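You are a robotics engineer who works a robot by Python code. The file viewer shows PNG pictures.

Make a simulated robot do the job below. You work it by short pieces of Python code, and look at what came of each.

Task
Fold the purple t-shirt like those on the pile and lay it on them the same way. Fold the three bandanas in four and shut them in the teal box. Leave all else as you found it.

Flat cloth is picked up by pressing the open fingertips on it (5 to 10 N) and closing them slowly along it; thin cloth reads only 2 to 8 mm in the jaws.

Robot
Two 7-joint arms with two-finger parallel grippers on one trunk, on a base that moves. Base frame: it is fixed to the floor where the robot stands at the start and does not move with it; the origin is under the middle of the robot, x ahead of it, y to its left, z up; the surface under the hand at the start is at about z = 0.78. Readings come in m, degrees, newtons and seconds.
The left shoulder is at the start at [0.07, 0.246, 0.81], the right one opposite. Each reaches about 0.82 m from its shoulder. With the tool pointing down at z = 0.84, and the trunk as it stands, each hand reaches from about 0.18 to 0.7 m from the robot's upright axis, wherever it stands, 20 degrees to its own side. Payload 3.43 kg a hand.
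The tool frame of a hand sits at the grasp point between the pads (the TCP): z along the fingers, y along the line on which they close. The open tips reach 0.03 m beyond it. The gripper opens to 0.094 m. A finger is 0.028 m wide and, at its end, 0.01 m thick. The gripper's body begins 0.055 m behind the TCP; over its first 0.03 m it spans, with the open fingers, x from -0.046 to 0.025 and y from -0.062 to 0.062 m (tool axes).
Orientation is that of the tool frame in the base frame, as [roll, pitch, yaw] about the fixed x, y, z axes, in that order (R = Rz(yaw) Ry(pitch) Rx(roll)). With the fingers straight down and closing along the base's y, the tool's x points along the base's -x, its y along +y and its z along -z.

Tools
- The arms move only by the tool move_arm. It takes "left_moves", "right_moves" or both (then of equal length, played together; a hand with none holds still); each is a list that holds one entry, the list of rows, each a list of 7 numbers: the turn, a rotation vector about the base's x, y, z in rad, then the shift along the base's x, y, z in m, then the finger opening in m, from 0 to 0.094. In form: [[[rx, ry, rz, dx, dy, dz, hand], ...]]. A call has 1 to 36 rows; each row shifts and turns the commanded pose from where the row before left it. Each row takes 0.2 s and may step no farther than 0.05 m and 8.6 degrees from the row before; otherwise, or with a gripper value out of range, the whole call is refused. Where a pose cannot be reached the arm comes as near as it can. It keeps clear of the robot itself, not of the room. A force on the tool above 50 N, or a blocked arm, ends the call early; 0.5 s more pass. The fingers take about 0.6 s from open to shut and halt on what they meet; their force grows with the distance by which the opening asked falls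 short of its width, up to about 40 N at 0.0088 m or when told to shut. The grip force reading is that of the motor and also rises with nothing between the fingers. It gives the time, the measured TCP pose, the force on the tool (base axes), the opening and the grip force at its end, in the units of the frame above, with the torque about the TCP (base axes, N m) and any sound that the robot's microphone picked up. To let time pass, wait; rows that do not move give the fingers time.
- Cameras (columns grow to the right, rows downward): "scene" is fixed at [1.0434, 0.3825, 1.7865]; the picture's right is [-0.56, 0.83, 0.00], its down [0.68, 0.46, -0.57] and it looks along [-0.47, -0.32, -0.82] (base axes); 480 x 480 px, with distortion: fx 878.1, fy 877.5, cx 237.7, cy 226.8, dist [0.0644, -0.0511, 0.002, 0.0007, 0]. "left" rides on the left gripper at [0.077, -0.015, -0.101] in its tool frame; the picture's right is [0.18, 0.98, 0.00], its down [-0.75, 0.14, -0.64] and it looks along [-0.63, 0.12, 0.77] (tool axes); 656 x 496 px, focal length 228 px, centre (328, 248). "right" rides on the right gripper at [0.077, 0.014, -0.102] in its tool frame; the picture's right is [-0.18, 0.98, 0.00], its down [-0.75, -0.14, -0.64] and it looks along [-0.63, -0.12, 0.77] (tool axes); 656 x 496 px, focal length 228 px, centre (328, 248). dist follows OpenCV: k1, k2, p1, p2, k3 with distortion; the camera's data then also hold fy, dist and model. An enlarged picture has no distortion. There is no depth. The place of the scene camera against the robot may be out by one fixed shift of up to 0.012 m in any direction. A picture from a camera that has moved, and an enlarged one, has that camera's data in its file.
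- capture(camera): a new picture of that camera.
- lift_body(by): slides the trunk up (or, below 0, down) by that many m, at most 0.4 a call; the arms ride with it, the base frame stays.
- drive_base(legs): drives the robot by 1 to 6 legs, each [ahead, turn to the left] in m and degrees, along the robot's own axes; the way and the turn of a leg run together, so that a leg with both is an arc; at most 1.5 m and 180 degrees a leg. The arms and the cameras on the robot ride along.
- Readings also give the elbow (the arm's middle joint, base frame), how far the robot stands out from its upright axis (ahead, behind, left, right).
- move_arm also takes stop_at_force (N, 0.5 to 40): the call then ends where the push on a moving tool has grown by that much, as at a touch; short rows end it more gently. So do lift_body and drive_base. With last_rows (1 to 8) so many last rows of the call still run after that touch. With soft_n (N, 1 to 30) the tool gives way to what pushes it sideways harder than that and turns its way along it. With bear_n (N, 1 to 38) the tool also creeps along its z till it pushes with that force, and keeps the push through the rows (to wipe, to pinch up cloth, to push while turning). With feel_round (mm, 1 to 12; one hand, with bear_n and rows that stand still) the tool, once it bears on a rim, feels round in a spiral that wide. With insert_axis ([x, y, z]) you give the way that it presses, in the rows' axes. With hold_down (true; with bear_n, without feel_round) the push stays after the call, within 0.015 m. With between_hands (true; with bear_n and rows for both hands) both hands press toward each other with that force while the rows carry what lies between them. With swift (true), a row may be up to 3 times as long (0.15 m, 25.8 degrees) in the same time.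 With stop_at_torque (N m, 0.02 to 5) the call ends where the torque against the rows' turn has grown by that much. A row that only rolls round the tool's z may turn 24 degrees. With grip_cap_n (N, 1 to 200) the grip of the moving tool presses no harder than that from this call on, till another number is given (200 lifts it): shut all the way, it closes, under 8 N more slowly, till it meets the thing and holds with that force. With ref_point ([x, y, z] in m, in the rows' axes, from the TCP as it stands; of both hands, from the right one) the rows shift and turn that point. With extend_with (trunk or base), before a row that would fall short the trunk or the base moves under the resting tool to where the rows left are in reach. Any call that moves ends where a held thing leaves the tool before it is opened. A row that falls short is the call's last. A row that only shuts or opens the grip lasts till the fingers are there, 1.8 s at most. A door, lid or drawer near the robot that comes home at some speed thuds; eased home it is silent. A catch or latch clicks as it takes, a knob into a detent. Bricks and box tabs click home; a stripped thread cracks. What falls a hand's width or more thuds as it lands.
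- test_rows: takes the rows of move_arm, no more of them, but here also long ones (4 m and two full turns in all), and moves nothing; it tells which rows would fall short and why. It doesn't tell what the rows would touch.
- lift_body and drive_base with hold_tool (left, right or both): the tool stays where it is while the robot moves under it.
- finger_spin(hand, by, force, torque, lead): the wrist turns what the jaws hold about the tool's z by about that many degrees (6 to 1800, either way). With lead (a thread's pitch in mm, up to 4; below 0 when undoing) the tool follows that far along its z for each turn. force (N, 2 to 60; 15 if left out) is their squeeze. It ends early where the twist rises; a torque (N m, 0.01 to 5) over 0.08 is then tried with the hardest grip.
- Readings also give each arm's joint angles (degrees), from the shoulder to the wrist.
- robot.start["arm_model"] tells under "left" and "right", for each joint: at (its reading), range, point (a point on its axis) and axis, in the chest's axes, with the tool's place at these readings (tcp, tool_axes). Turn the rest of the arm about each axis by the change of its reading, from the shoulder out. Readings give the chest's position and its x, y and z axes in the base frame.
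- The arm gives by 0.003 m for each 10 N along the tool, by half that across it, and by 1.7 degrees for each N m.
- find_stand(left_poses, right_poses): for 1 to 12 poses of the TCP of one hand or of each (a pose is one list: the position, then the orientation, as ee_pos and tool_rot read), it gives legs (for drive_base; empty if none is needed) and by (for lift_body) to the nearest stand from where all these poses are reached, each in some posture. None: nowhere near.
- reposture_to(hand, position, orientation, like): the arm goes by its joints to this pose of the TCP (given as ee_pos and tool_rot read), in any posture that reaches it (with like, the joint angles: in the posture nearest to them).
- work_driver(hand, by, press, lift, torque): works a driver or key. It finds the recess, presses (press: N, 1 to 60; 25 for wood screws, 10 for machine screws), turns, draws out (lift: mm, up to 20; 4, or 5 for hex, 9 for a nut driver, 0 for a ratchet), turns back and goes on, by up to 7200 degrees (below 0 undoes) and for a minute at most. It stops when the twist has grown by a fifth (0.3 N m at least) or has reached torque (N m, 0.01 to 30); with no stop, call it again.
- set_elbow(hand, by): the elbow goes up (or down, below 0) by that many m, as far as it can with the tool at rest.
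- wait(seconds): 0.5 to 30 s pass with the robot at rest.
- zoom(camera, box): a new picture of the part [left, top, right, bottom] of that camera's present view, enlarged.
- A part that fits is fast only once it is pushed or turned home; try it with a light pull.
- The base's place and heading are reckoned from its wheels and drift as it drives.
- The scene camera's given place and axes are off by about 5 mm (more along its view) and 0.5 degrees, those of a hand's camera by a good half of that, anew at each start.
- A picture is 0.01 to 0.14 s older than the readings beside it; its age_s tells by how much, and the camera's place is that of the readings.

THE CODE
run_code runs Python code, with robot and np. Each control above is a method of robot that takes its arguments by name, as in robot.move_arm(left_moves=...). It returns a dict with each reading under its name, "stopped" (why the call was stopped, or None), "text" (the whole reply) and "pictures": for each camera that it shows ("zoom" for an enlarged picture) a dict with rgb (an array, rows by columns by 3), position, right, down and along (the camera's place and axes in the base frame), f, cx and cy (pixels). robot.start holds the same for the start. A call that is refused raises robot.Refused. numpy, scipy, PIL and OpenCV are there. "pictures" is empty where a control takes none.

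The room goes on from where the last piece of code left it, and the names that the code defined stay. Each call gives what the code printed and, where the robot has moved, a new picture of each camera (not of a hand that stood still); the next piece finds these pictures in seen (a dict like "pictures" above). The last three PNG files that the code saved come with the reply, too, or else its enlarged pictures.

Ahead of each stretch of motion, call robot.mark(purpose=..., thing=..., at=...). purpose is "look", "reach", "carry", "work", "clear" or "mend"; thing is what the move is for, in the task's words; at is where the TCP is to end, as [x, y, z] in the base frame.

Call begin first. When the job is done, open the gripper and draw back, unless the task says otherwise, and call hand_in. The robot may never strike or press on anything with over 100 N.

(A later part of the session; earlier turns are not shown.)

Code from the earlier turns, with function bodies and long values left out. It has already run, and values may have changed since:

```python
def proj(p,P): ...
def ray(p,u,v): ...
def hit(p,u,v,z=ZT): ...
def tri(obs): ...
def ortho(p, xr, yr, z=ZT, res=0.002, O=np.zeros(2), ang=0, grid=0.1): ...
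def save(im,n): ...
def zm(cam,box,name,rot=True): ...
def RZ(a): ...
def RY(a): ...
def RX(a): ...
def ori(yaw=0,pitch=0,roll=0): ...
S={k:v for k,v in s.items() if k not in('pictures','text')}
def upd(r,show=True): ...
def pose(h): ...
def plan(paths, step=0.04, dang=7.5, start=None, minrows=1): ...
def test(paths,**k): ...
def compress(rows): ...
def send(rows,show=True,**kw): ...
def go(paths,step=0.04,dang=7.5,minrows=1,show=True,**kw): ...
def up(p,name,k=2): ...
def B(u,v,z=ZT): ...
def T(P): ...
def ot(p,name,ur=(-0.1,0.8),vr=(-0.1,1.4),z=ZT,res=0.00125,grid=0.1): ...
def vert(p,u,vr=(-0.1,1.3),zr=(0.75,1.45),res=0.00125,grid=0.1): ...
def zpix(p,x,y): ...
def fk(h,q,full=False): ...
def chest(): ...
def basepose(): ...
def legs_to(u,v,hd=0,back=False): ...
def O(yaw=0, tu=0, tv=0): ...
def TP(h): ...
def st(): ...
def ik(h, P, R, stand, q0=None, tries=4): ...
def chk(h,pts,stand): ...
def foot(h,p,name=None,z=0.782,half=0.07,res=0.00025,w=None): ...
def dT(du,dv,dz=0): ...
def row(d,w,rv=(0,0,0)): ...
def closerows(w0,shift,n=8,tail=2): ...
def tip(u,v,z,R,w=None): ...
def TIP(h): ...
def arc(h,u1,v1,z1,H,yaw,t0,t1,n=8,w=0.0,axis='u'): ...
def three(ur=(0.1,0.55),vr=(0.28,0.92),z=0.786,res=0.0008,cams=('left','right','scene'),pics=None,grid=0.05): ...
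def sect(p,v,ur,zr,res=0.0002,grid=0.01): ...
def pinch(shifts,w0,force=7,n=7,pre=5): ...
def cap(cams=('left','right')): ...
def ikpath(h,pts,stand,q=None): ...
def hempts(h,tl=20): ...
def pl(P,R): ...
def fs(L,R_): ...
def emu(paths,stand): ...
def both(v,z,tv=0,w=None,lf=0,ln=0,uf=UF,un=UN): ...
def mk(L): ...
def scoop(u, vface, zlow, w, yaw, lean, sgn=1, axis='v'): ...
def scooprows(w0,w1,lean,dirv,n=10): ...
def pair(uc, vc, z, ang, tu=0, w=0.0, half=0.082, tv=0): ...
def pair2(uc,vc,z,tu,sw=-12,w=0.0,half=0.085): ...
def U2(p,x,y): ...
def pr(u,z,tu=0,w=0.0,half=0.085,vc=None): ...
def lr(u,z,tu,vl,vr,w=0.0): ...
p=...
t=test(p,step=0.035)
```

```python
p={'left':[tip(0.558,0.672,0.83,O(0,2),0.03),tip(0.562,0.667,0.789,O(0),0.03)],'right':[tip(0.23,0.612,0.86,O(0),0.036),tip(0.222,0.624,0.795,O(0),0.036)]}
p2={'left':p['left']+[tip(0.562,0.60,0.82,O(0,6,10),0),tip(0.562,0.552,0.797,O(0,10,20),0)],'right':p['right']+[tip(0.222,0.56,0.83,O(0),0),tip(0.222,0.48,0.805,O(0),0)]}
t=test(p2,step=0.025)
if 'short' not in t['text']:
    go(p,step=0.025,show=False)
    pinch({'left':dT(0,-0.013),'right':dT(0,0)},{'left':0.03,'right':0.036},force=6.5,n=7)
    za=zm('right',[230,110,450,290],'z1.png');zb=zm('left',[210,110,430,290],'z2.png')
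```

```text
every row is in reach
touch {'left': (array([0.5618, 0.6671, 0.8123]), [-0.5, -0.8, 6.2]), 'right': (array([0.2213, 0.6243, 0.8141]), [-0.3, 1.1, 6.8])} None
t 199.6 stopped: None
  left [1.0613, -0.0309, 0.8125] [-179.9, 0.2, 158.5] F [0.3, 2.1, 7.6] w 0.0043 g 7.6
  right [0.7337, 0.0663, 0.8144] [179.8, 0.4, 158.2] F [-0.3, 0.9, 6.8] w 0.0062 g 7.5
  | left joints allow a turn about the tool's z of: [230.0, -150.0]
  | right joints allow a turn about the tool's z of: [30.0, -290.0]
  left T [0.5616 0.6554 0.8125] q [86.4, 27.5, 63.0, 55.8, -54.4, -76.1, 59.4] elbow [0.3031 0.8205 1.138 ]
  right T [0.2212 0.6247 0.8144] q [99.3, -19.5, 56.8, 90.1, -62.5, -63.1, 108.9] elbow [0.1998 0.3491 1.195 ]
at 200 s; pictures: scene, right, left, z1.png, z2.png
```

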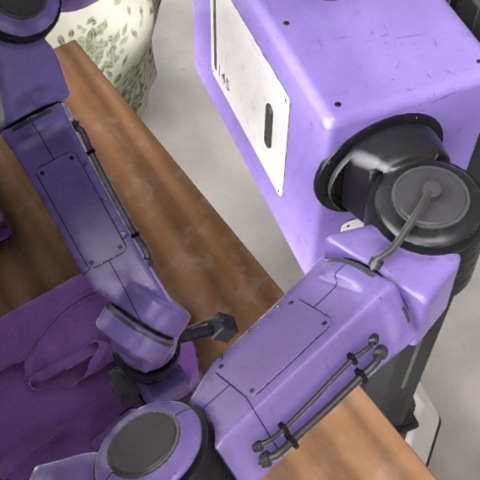

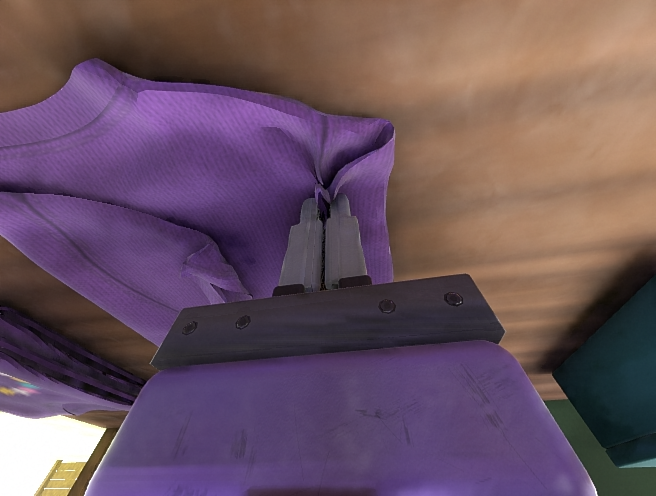

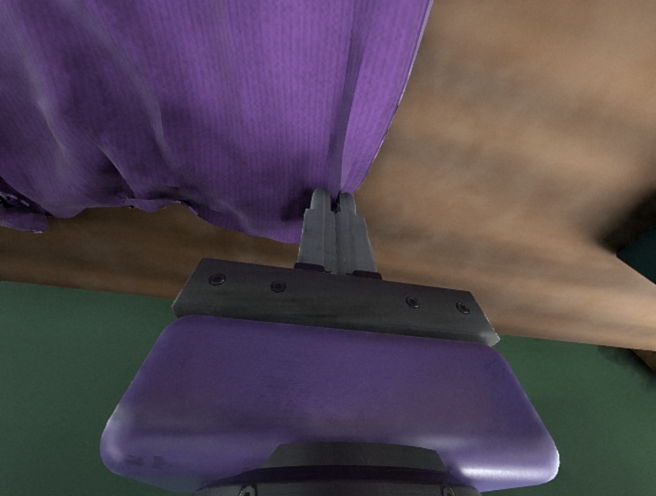

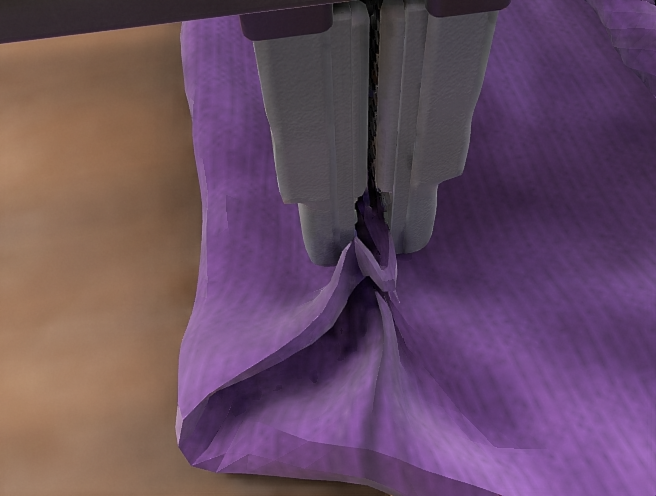

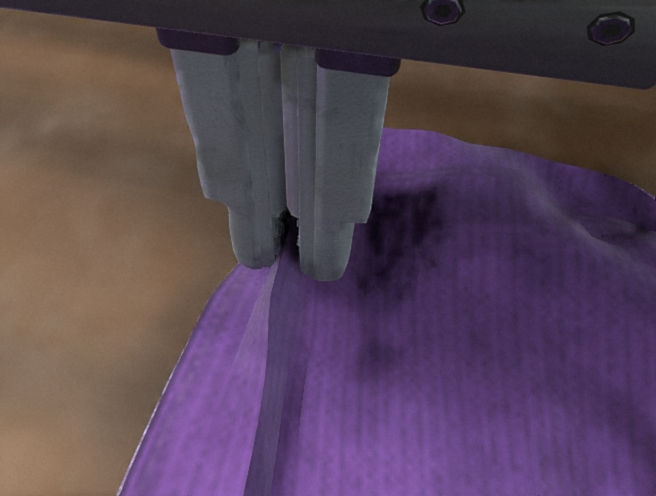

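```python
p={'left':[tip(0.5616,0.648,0.80,O(0,1,3),0)],'right':[tip(0.221,0.618,0.808,O(0),0)]}
go(p,step=0.01)
za=zm('right',[200,60,450,290],'z1.png')
```

```text
t 201.0 stopped: None
  left [1.0571, -0.0396, 0.8266] [177.0, 0.8, 158.2] F [-0.2, 0.0, -0.2] w 0.0043 g 7.6
  right [0.7314, 0.0596, 0.8361] [-179.8, -0.5, 158.7] F [-1.0, -0.3, -0.4] w 0.0062 g 6.8
  | left joints allow a turn about the tool's z of: [240.0, -150.0]
  | right joints allow a turn about the tool's z of: [60.0, -290.0]
at 201 s; pictures: scene, right, left, z1.png
```

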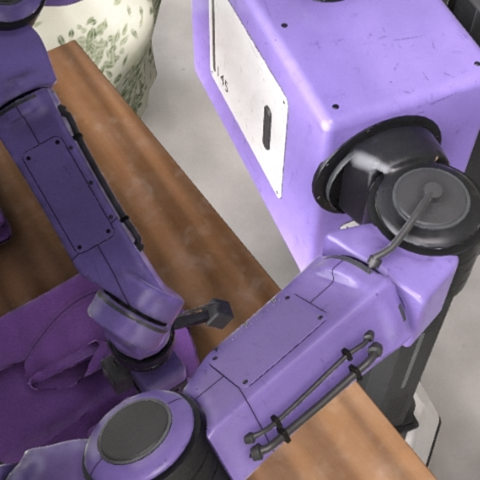

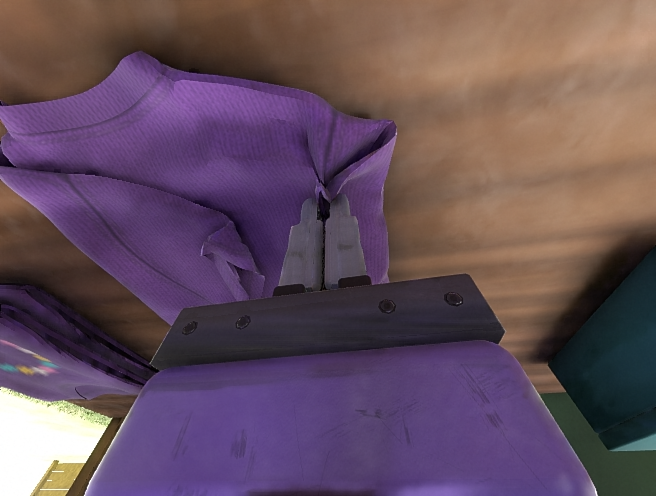

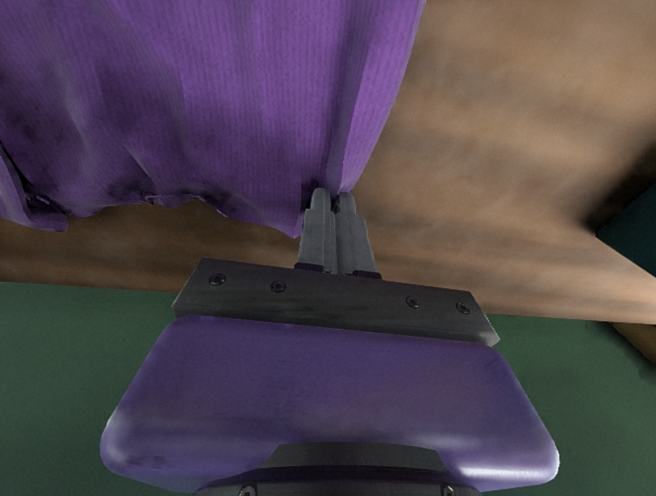

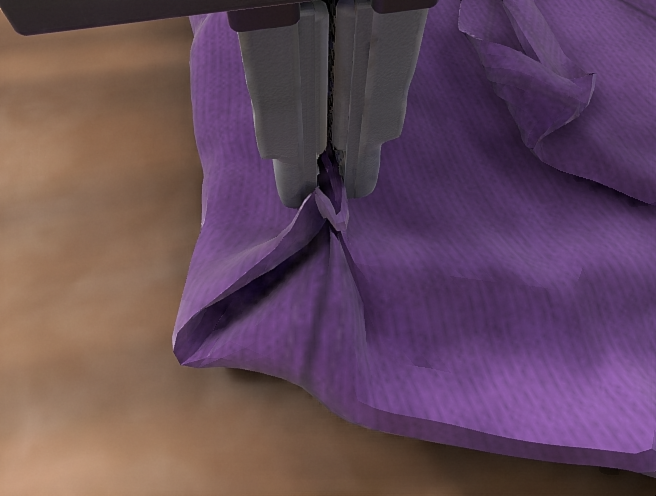

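```python
robot.mark(purpose='mend',thing='purple t-shirt, take the sleeve alone',at=B(0.235,0.638,0.815).tolist())
go({'right':[tip(0.221,0.6247,0.7865,O(0),0)]},step=0.01,show=False)
send({'right':[row([0,0,0],w) for w in(0.016,0.026,0.036)]},show=False)
go({'right':[tip(0.226,0.628,0.812,O(0),0.036),tip(0.232,0.636,0.825,O(0),0.03)]},step=0.012)
za=zm('right',[220,90,450,290],'z1.png')
save(foot('right',za,z=0.79),'o1.png')
```

```text
t 204.5 stopped: None
  left [1.0573, -0.0395, 0.8264] [177.1, 0.8, 158.2] F [-0.5, 0.2, -0.1] w 0.0043 g 8.7
  right [0.7476, 0.0726, 0.8545] [179.9, -0.1, 158.2] F [-1.0, 0.3, -0.2] w 0.03 g 0.1
  | right joints allow a turn about the tool's z of: [60.0, -290.0]
at 205 s; pictures: scene, right, z1.png, o1.png
```

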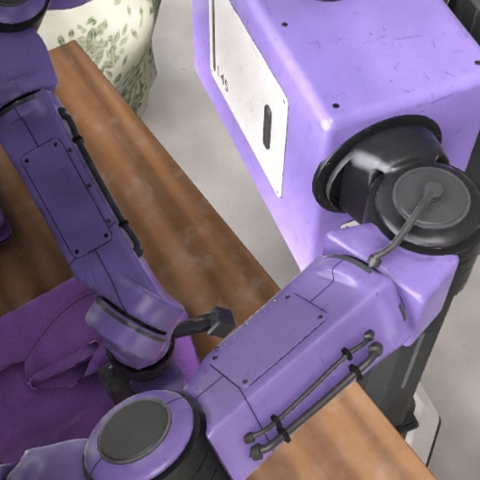

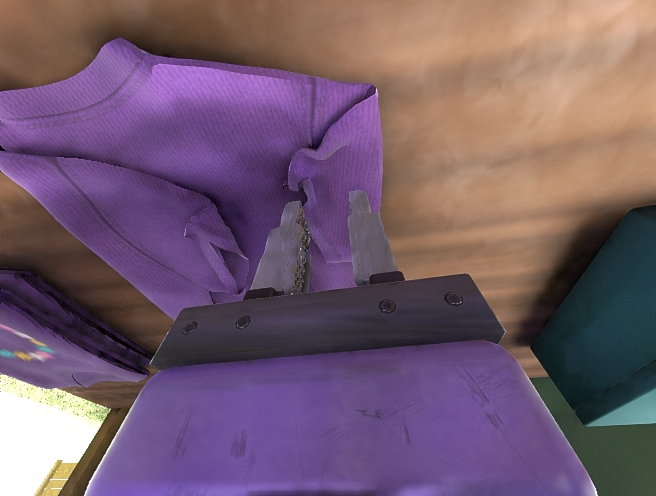

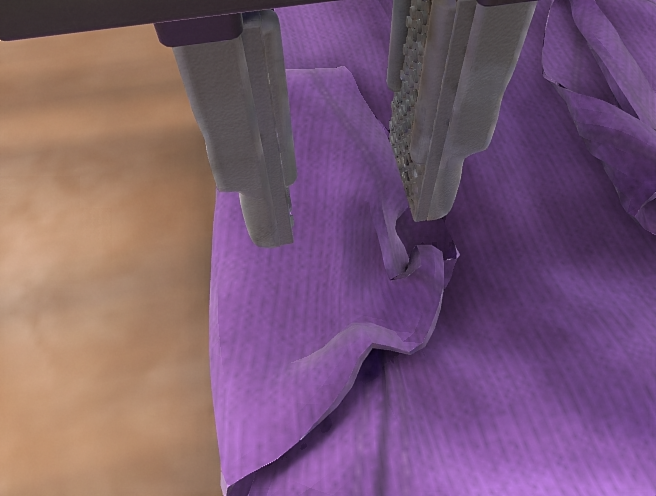

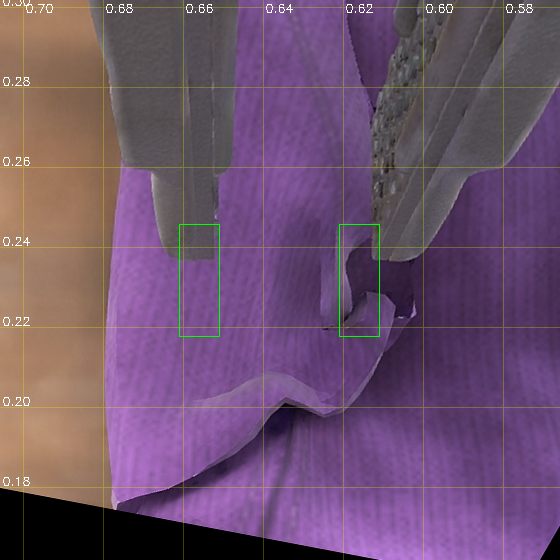

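```python
go({'right':[tip(0.226,0.640,0.793,O(0),0.029)]},step=0.015,show=False)
pinch({'right':dT(0,-0.011)},{'right':0.029},force=5.5,n=6)
robot.mark(purpose='mend',thing='purple t-shirt, fold the left side in again',at=B(0.226,0.48,0.835).tolist())
go({'right':[tip(0.226,0.618,0.808,O(0),0)]},step=0.012)
za=zm('right',[200,60,450,290],'z1.png')
```

```text
touch {'right': (array([0.226 , 0.6403, 0.8157]), [0.6, -0.1, 3.3])} None
t 209.1 stopped: None
  left [1.0571, -0.0394, 0.8265] [177.1, 0.8, 158.2] F [-0.7, 0.2, -0.3] w 0.0043 g 7.8
  right [0.74, 0.0698, 0.8155] [179.8, -0.1, 158.2] F [0.4, 2.2, 5.0] w 0.0062 g 4.2
  | right joints allow a turn about the tool's z of: [60.0, -290.0]
  left T [0.5608 0.6459 0.8265] q [89.0, 26.1, 61.4, 57.8, -55.1, -78.7, 63.8] elbow [0.306 0.813 1.149]
  right T [0.2258 0.6303 0.8155] q [94.0, -17.3, 60.7, 88.4, -65.3, -69.9, 110.6] elbow [0.203  0.3385 1.172 ]
t 210.4 stopped: None
  left [1.0573, -0.0396, 0.8264] [177.1, 0.8, 158.2] F [-0.8, 0.1, -0.1] w 0.0043 g 8.2
  right [0.7352, 0.0568, 0.836] [179.9, -0.1, 158.3] F [0.1, 0.5, -0.8] w 0.0038 g 40.2
  | right joints allow a turn about the tool's z of: [70.0, -290.0]
at 210 s; pictures: scene, right, z1.png
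```

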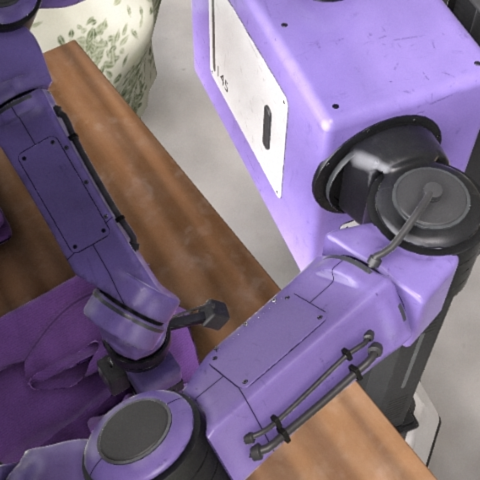

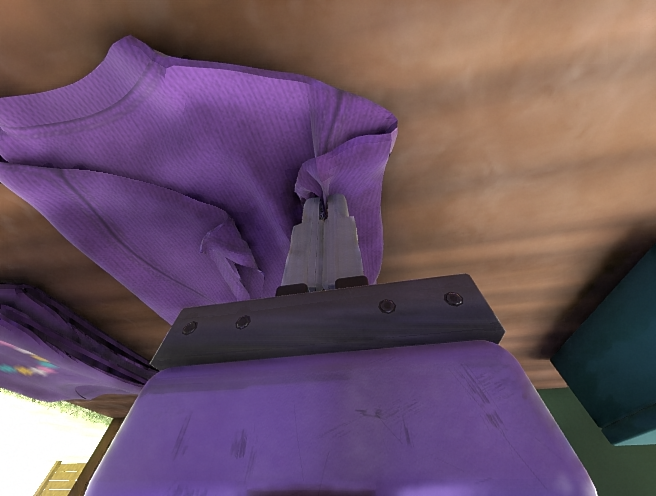

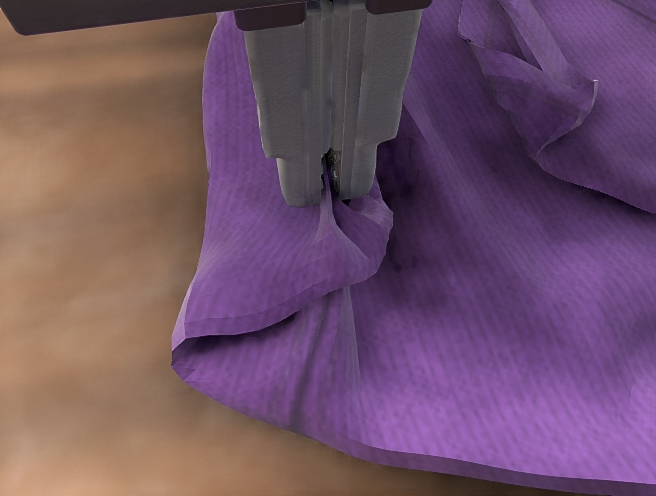

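```python
p={'left':[tip(0.562,0.632,0.817,O(0,3,7),0),tip(0.562,0.598,0.824,O(0,6,13),0),tip(0.562,0.568,0.814,O(0,9,18),0),tip(0.562,0.552,0.797,O(0,10,22),0)],
   'right':[tip(0.226,0.604,0.852,O(0),0),tip(0.226,0.56,0.868,O(0),0),tip(0.226,0.512,0.848,O(0),0),tip(0.226,0.484,0.808,O(0),0)]}
t=test(p,step=0.015)
if 'short' not in t['text']:
    go(p,step=0.015);print(TIP('left'),TIP('right'))
    cur=cap(('left','right','scene'))
    three((0.05,0.66),(0.36,0.72),z=0.79,pics=cur,res=0.0007,grid=0.05)
```

```text
every row is in reach
t 213.8 stopped: None
  left [1.0145, -0.1359, 0.8245] [157.7, 9.2, 154.6] F [-1.0, -0.4, 0.5] w 0.0043 g 8.0
  right [0.6862, -0.0665, 0.8382] [-179.7, 0.2, 158.8] F [0.2, 0.3, -0.4] w 0.0038 g 40.4
  | left joints allow a turn about the tool's z of: [250.0, -100.0]
  | right joints allow a turn about the tool's z of: [90.0, -280.0]
[0.562  0.5516 0.7971] [0.2262 0.4836 0.8082]
at 214 s; pictures: scene, right, left, o1.png, o2.png, o3.png
```

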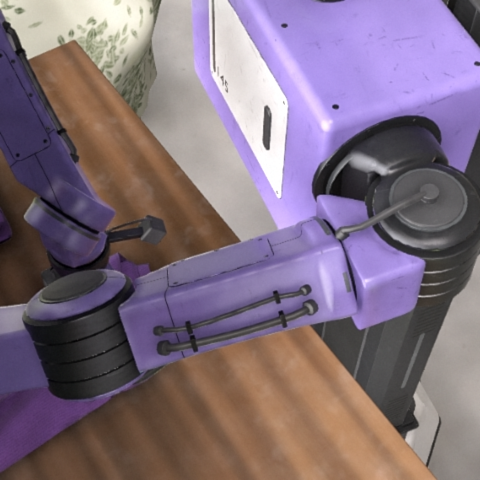

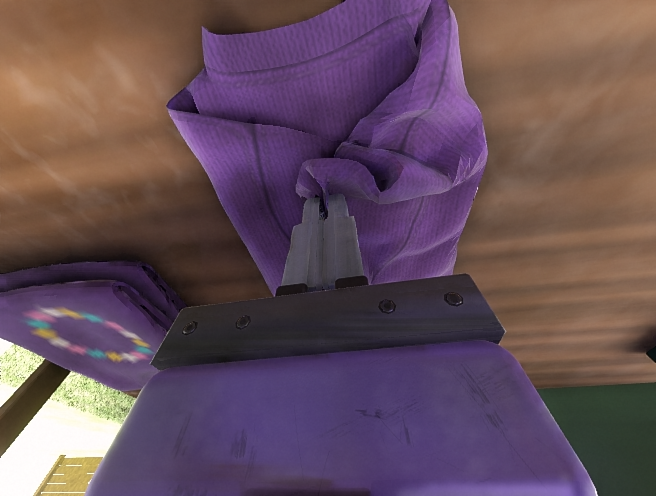

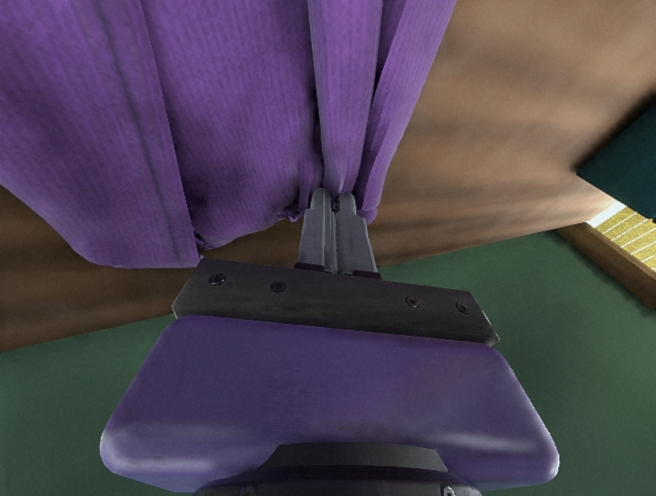

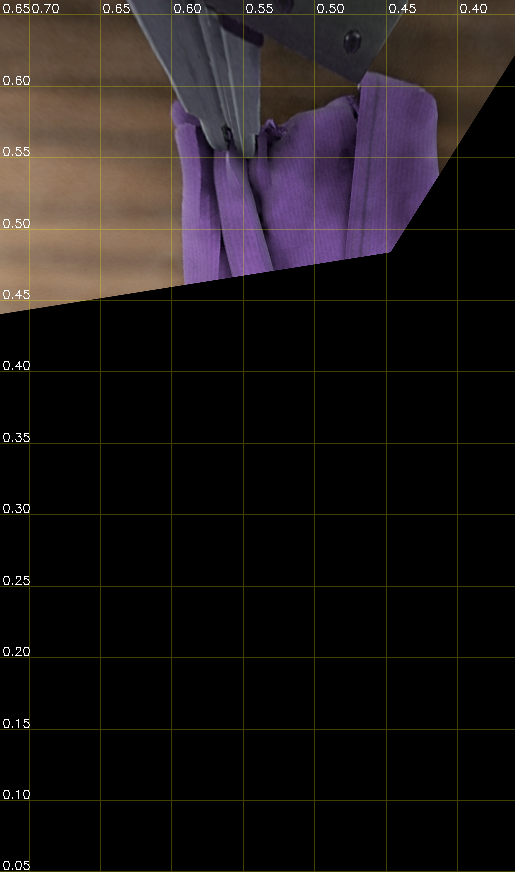

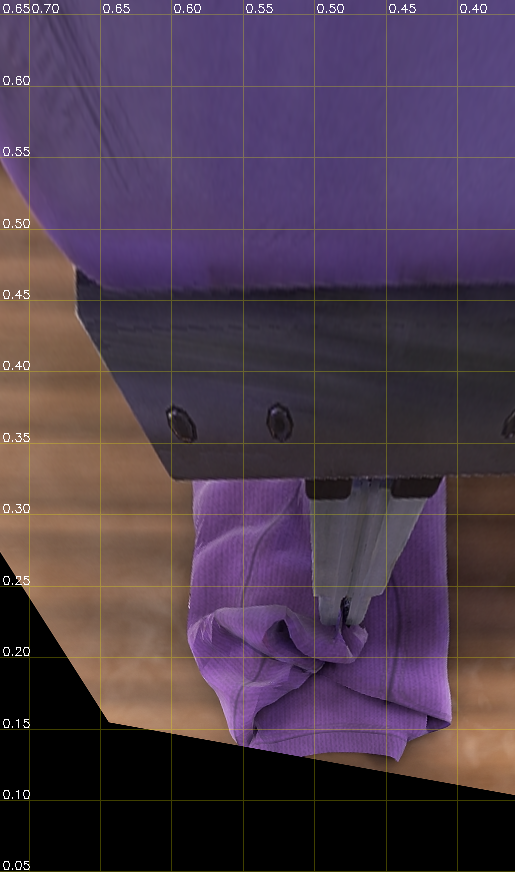

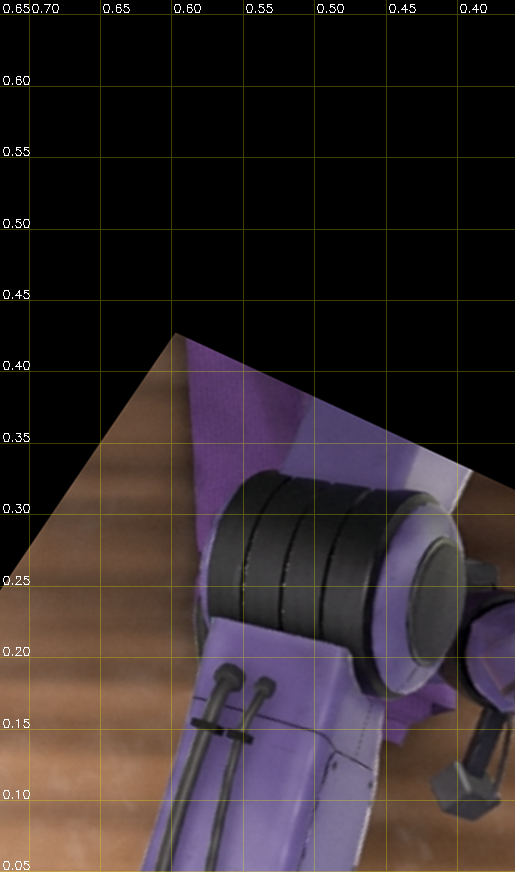

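```python
za=zm('right',[260,0,520,280],'z1.png');zb=zm('right',[280,130,420,235],'z2.png')
```

```text
at 214 s; pictures: z1.png, z2.png
```

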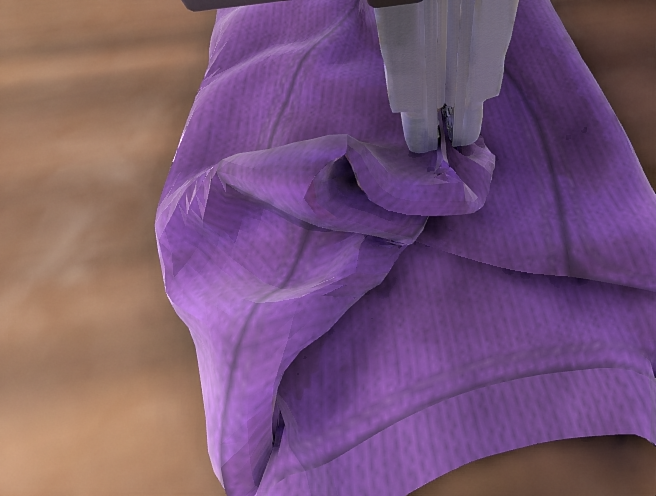

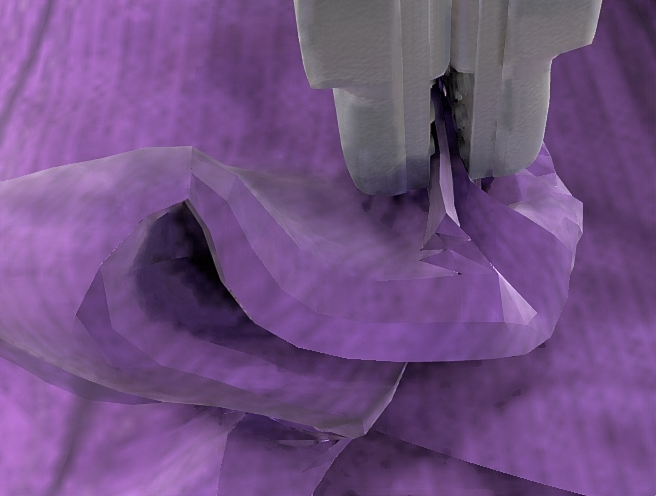

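```python
p={'right':[tip(0.226,0.53,0.86,O(0,0,4),0),tip(0.228,0.60,0.878,O(0,0,12),0),tip(0.230,0.67,0.85,O(0,0,22),0),tip(0.232,0.708,0.808,O(0,0,30),0)]}
t=test(p,step=0.018)
if 'short' not in t['text']:
    go(p,step=0.018);print(TIP('left'),TIP('right'))
    cur=cap(('left','right','scene'))
    three((0.05,0.66),(0.36,0.78),z=0.788,pics=cur,res=0.0007,grid=0.05)
```

```text
every row is in reach
t 217.4 stopped: None
  left [1.0139, -0.1353, 0.8244] [157.6, 9.1, 154.6] F [-2.8, 2.1, 0.5] w 0.0043 g 8.0
  right [0.77, 0.125, 0.8339] [150.3, 0.2, 157.6] F [1.7, -3.5, -0.4] w 0.0038 g 39.8
  | right joints allow a turn about the tool's z of: [70.0, -270.0]
[0.5612 0.552  0.797 ] [0.2336 0.7076 0.8078]
at 217 s; pictures: scene, right, o1.png, o2.png, o3.png
```

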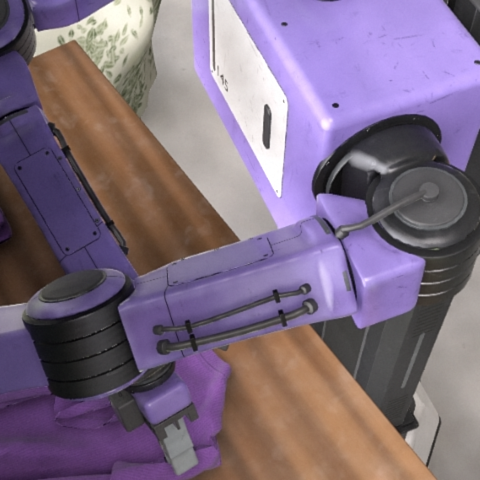

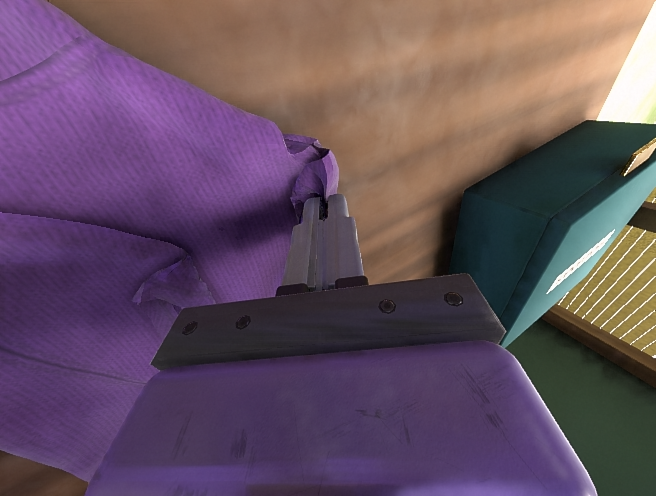

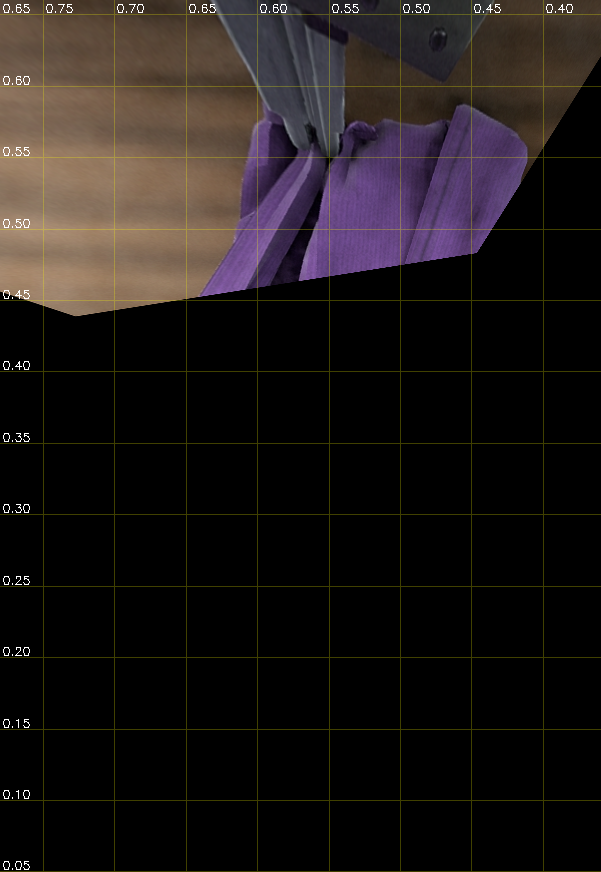

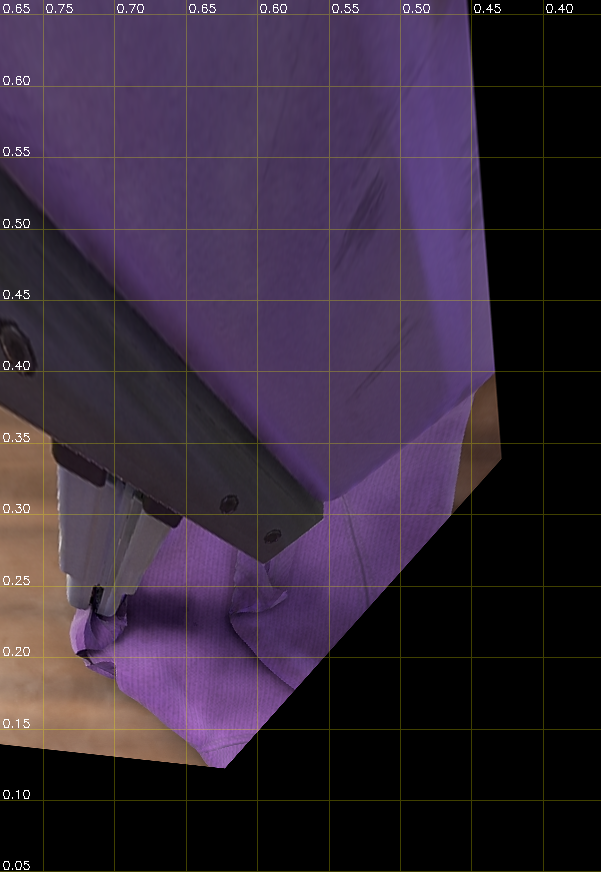

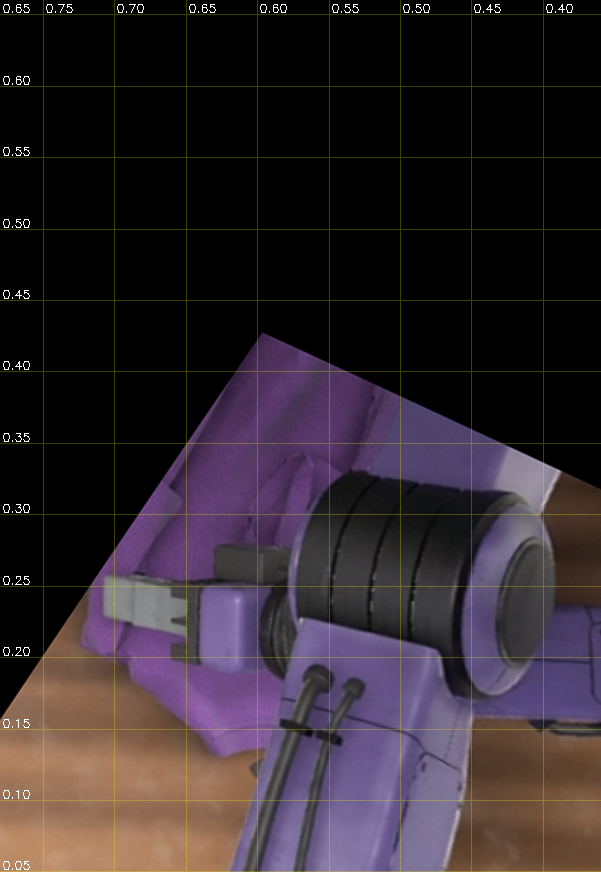

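```python
za=zm('right',[230,100,410,250],'z1.png');zc=zm('scene',[80,380,240,480],'z2.png')
```

```text
at 217 s; pictures: z1.png, z2.png
```

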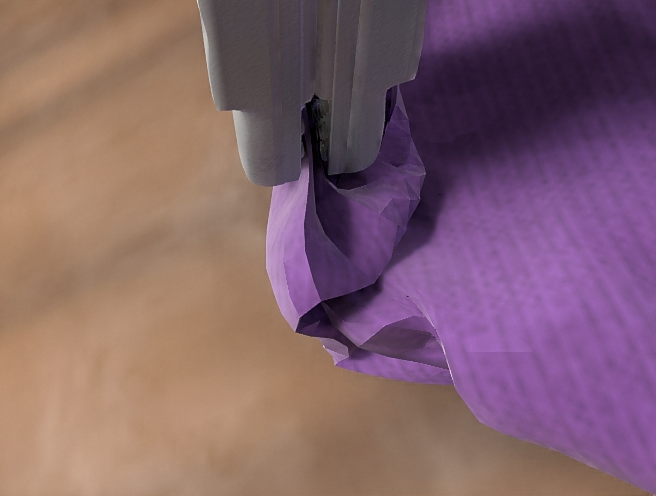

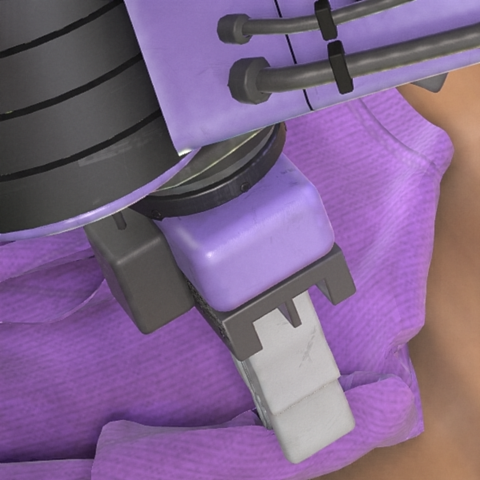

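```python
robot.mark(purpose='mend',thing='purple t-shirt, lay it flat and square again',at=B(0.562,0.745,0.825).tolist())
p={'left':[tip(0.556,0.60,0.825,O(0,7,12),0),tip(0.556,0.67,0.82,O(0,5,0),0),tip(0.560,0.745,0.80,O(0,3,-5),0)],
   'right':[tip(0.237,0.708,0.815,O(0,0,30),0),tip(0.234,0.712,0.835,O(0,0,30),0),tip(0.230,0.725,0.855,O(0,0,32),0)]}
t=test(p,step=0.018)
if 'short' not in t['text']:
    go(p,step=0.018);print(TIP('left'),TIP('right'))
    cur=cap(('left','right','scene'))
    three((0.05,0.66),(0.40,0.85),z=0.788,pics=cur,res=0.0007,grid=0.05)
```

```text
every row is in reach
t 220.7 stopped: None
  left [1.0928, 0.0558, 0.8298] [-175.1, 3.1, 158.4] F [-0.9, -0.5, 1.0] w 0.0041 g 7.7
  right [0.7715, 0.1424, 0.8799] [147.8, -0.2, 158.6] F [-0.5, -0.6, -0.6] w 0.0038 g 40.4
  | left joints allow a turn about the tool's z of: [230.0, -170.0]
  | right joints allow a turn about the tool's z of: [90.0, -270.0]
[0.5605 0.745  0.8   ] [0.2281 0.7254 0.8545]
at 221 s; pictures: scene, right, left, o1.png, o2.png, o3.png
```

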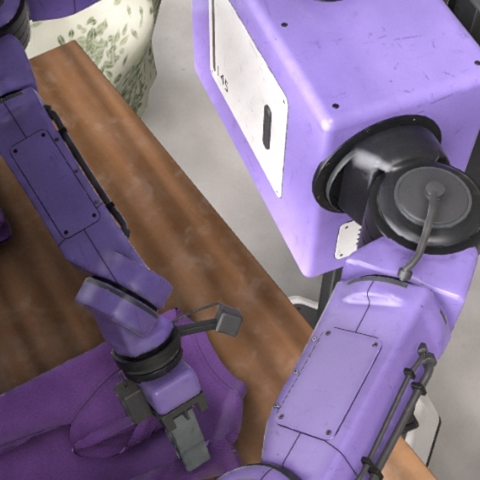

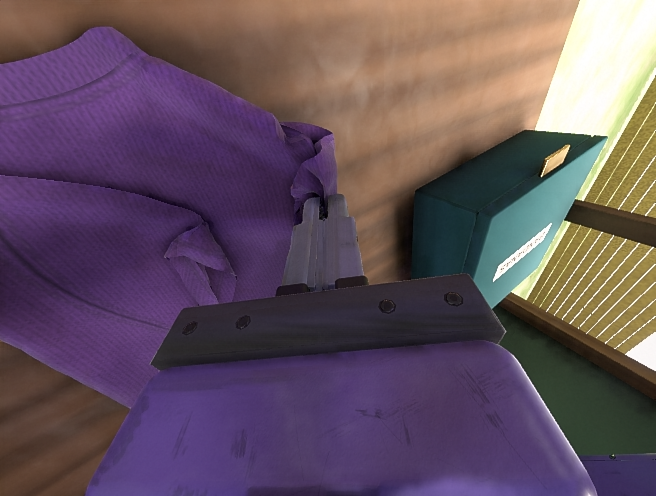

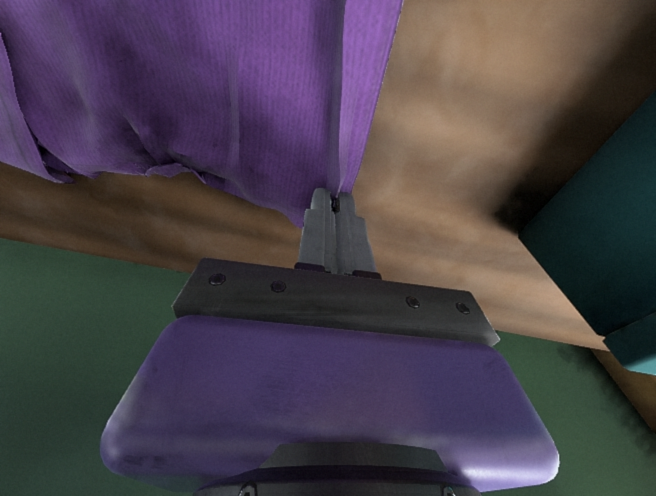

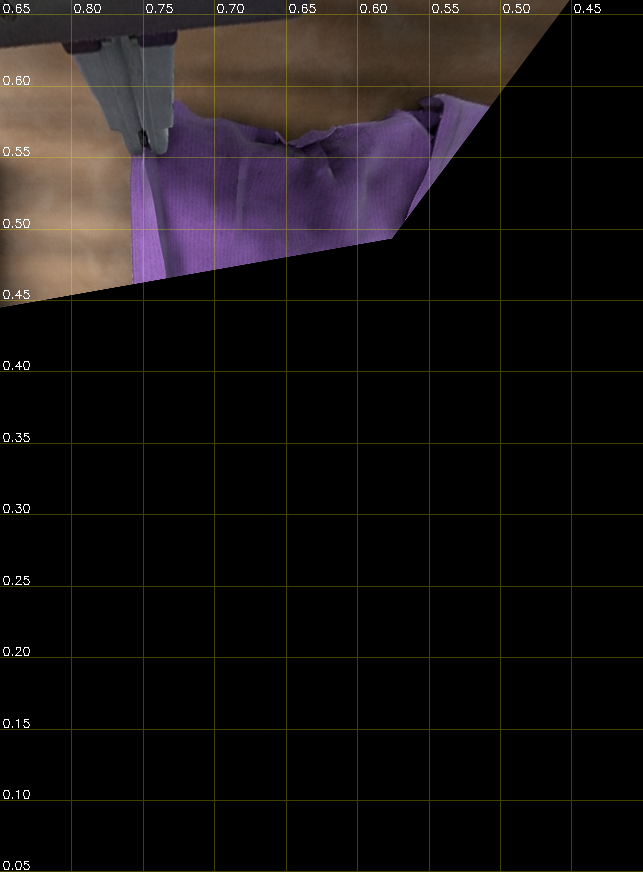

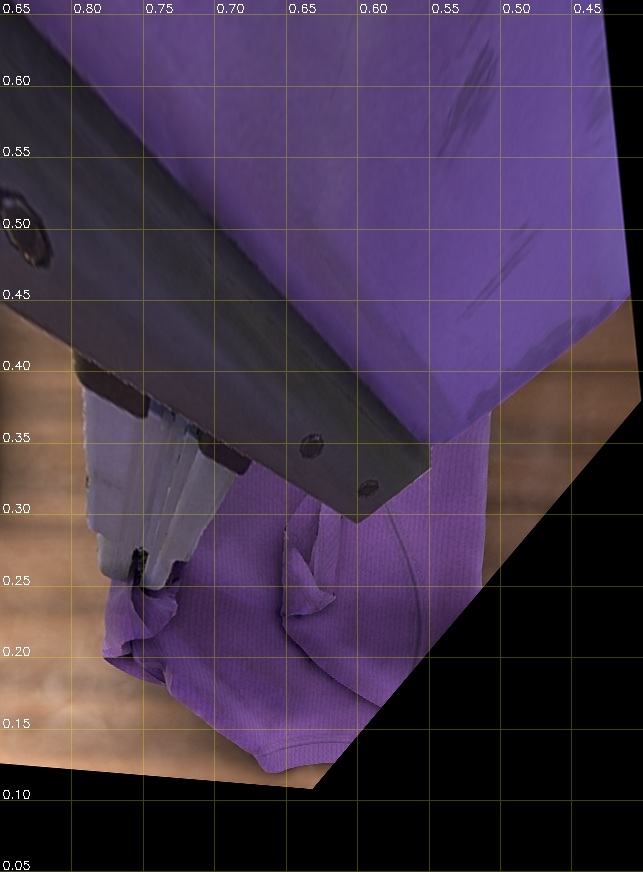

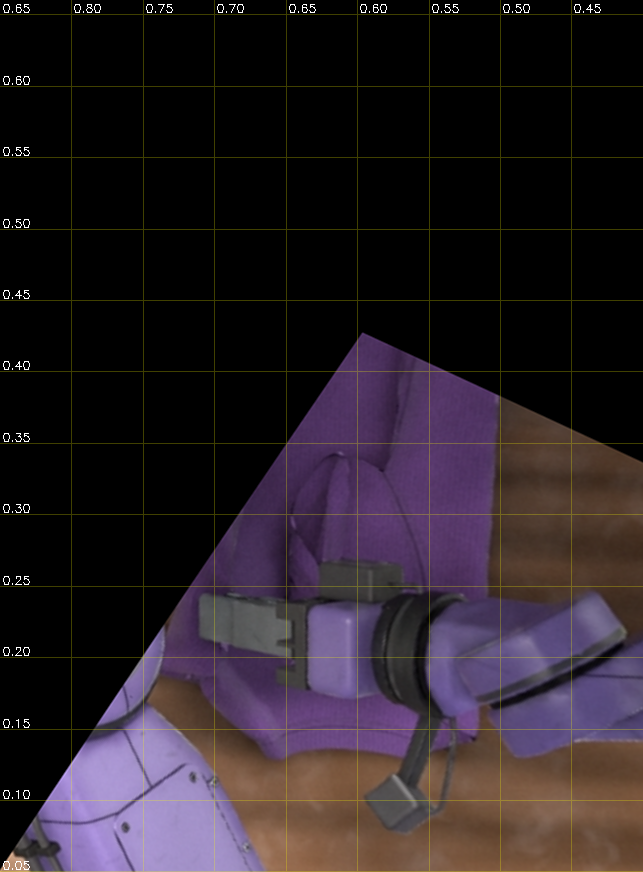

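```python
go({'left':[tip(0.560,0.745,0.802,O(0,16,-5),0)]},show=False)
upd(robot.drive_base(legs=[[0,15]],hold_tool='both'),False);print(basepose(),TIP('left'),TIP('right'))
p={'right':[tip(0.228,0.722,0.822,O(0,0,20),0),tip(0.228,0.703,0.80,O(0,0,8),0),tip(0.228,0.690,0.7875,O(0,0,0),0)]}
t=test(p,step=0.012)
if 'short' not in t['text']:
    go(p,step=0.012);print(TIP('right'))
    za=zm('right',[200,60,460,290],'z1.png')
```

```text
(np.float64(-0.1008), np.float64(0.5419), np.float64(2.9686853135682973)) [0.5596 0.7457 0.8016] [0.228  0.7259 0.8541]
every row is in reach
t 227.1 stopped: None
  left [1.086, 0.0594, 0.8309] [-174.5, 16.3, 160.1] F [-0.7, -0.5, 0.8] w 0.0041 g 7.5
  right [0.7645, 0.1256, 0.8202] [179.9, 0.0, 158.4] F [0.8, 2.2, 5.9] w 0.0035 g 40.2
  | right joints allow a turn about the tool's z of: [60.0, -300.0]
[0.228  0.6913 0.7902]
at 228 s; pictures: scene, right, left, z1.png
```

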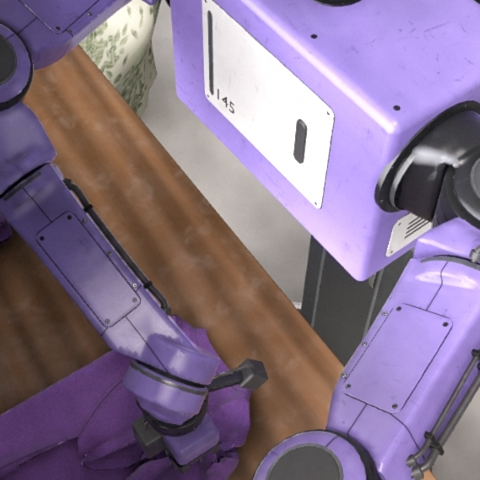

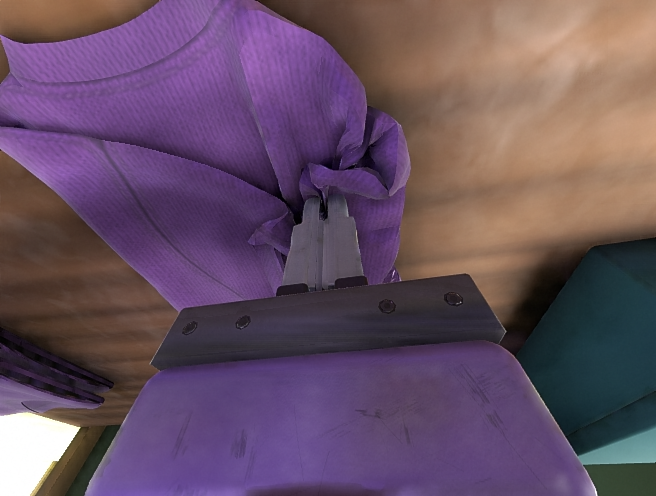

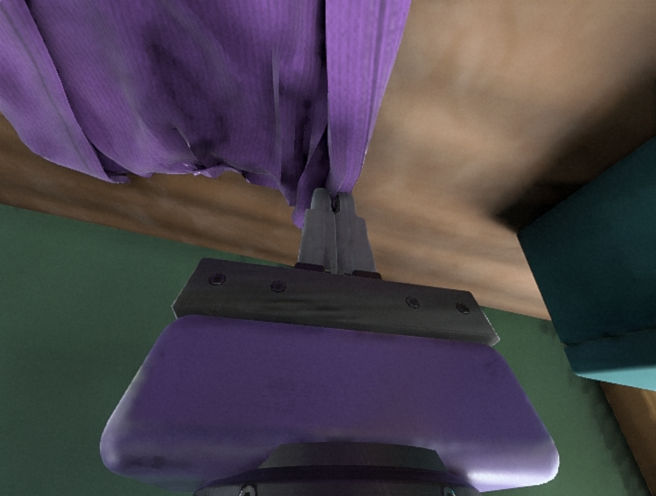

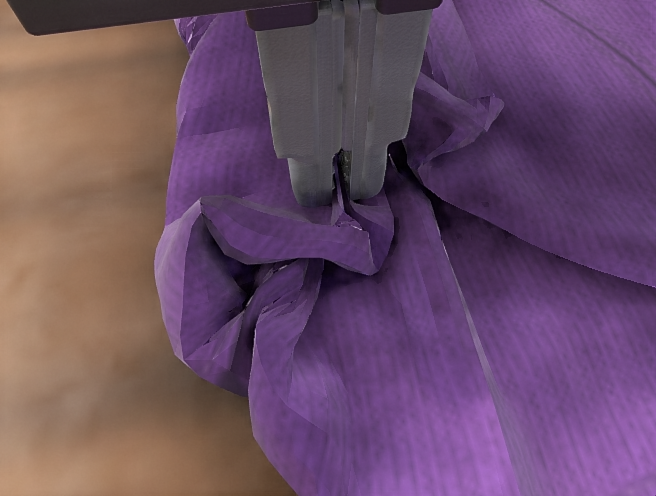

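```python
send({'right':[row(dT(0,0.002,0),w) for w in(0.016,0.028,0.04)]},show=False)
go({'right':[tip(0.228,0.698,0.82,O(0),0.04),tip(0.235,0.70,0.85,O(0),0.04)]},step=0.015)
za=zm('right',[220,70,460,290],'z1.png');zc=zm('scene',[80,360,260,480],'z2.png')
ot(za,'o1.png',(0.12,0.34),(0.60,0.80),0.795,0.00033,0.02);
```

```text
t 232.6 stopped: None
  left [1.0861, 0.0591, 0.8304] [-174.5, 16.3, 160.1] F [-0.7, -0.6, 0.6] w 0.0041 g 7.4
  right [0.7746, 0.1316, 0.8794] [179.9, 0.0, 158.4] F [-0.8, 0.1, -1.2] w 0.0405 g 0.1
  | right joints allow a turn about the tool's z of: [60.0, -310.0]
at 233 s; pictures: scene, right, z1.png, z2.png, o1.png
```

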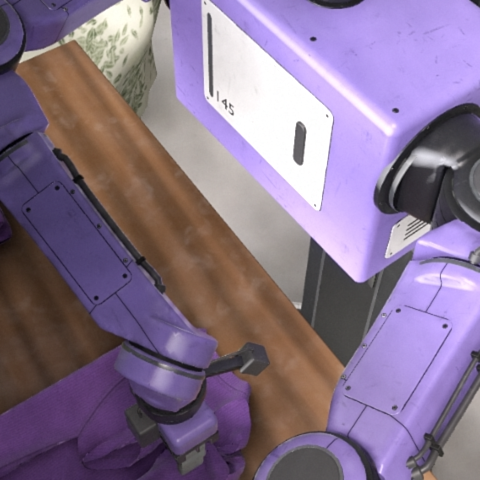

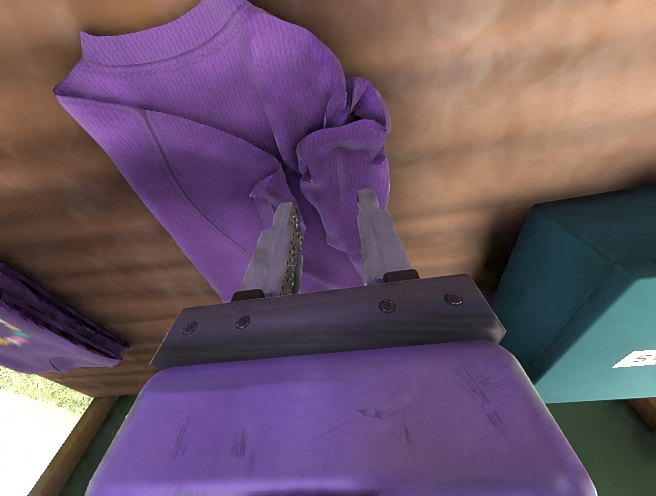

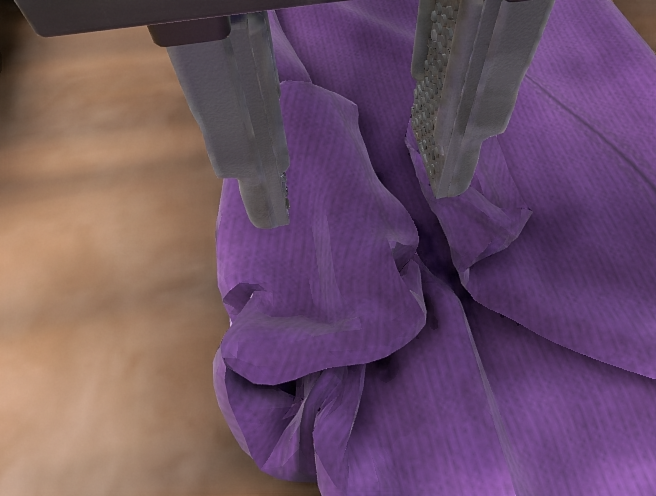

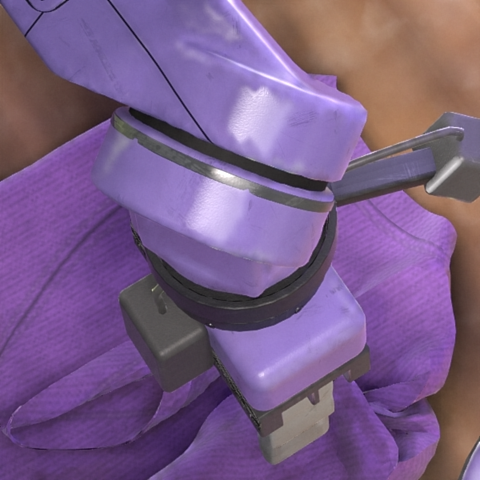

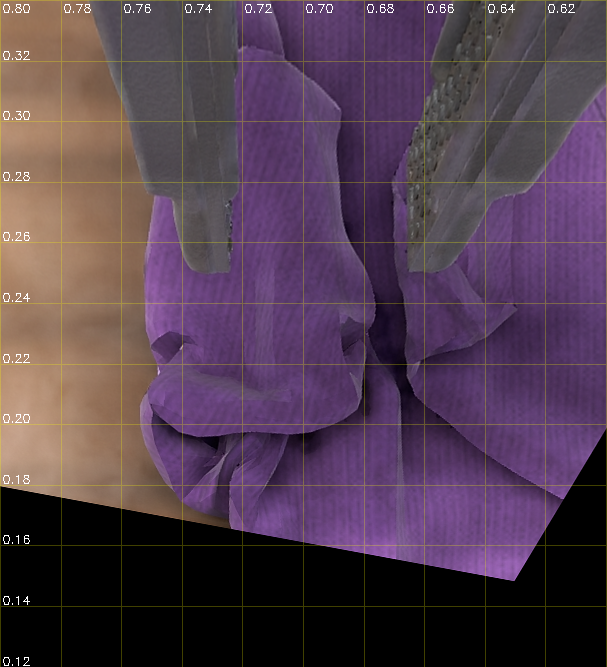

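```python
SOFF=dT(0.0125,-0.004)   # scene camera's offset against the hand cameras
def scn(p):
    q=dict(p);q['position']=p['position']-SOFF;return q
zc2=zm('scene',[110,420,250,480],'z2.png')
for a_,b_ in[((358,107),(200,437)),((463,285),(230,308))]:
    X,e=tri([zpix(za,*a_),(scn(zc),*b_)]);print(T(X),e)
zd=zm('right',[280,90,400,200],'z1.png')
```

```text
[0.2664 0.6985 0.8382] [0.0048660003481827965, 0.004866000348182872]
[0.2175 0.6566 0.7986] [0.009752180634494729, 0.00975218063449466]
at 233 s; pictures: z2.png, z1.png
```

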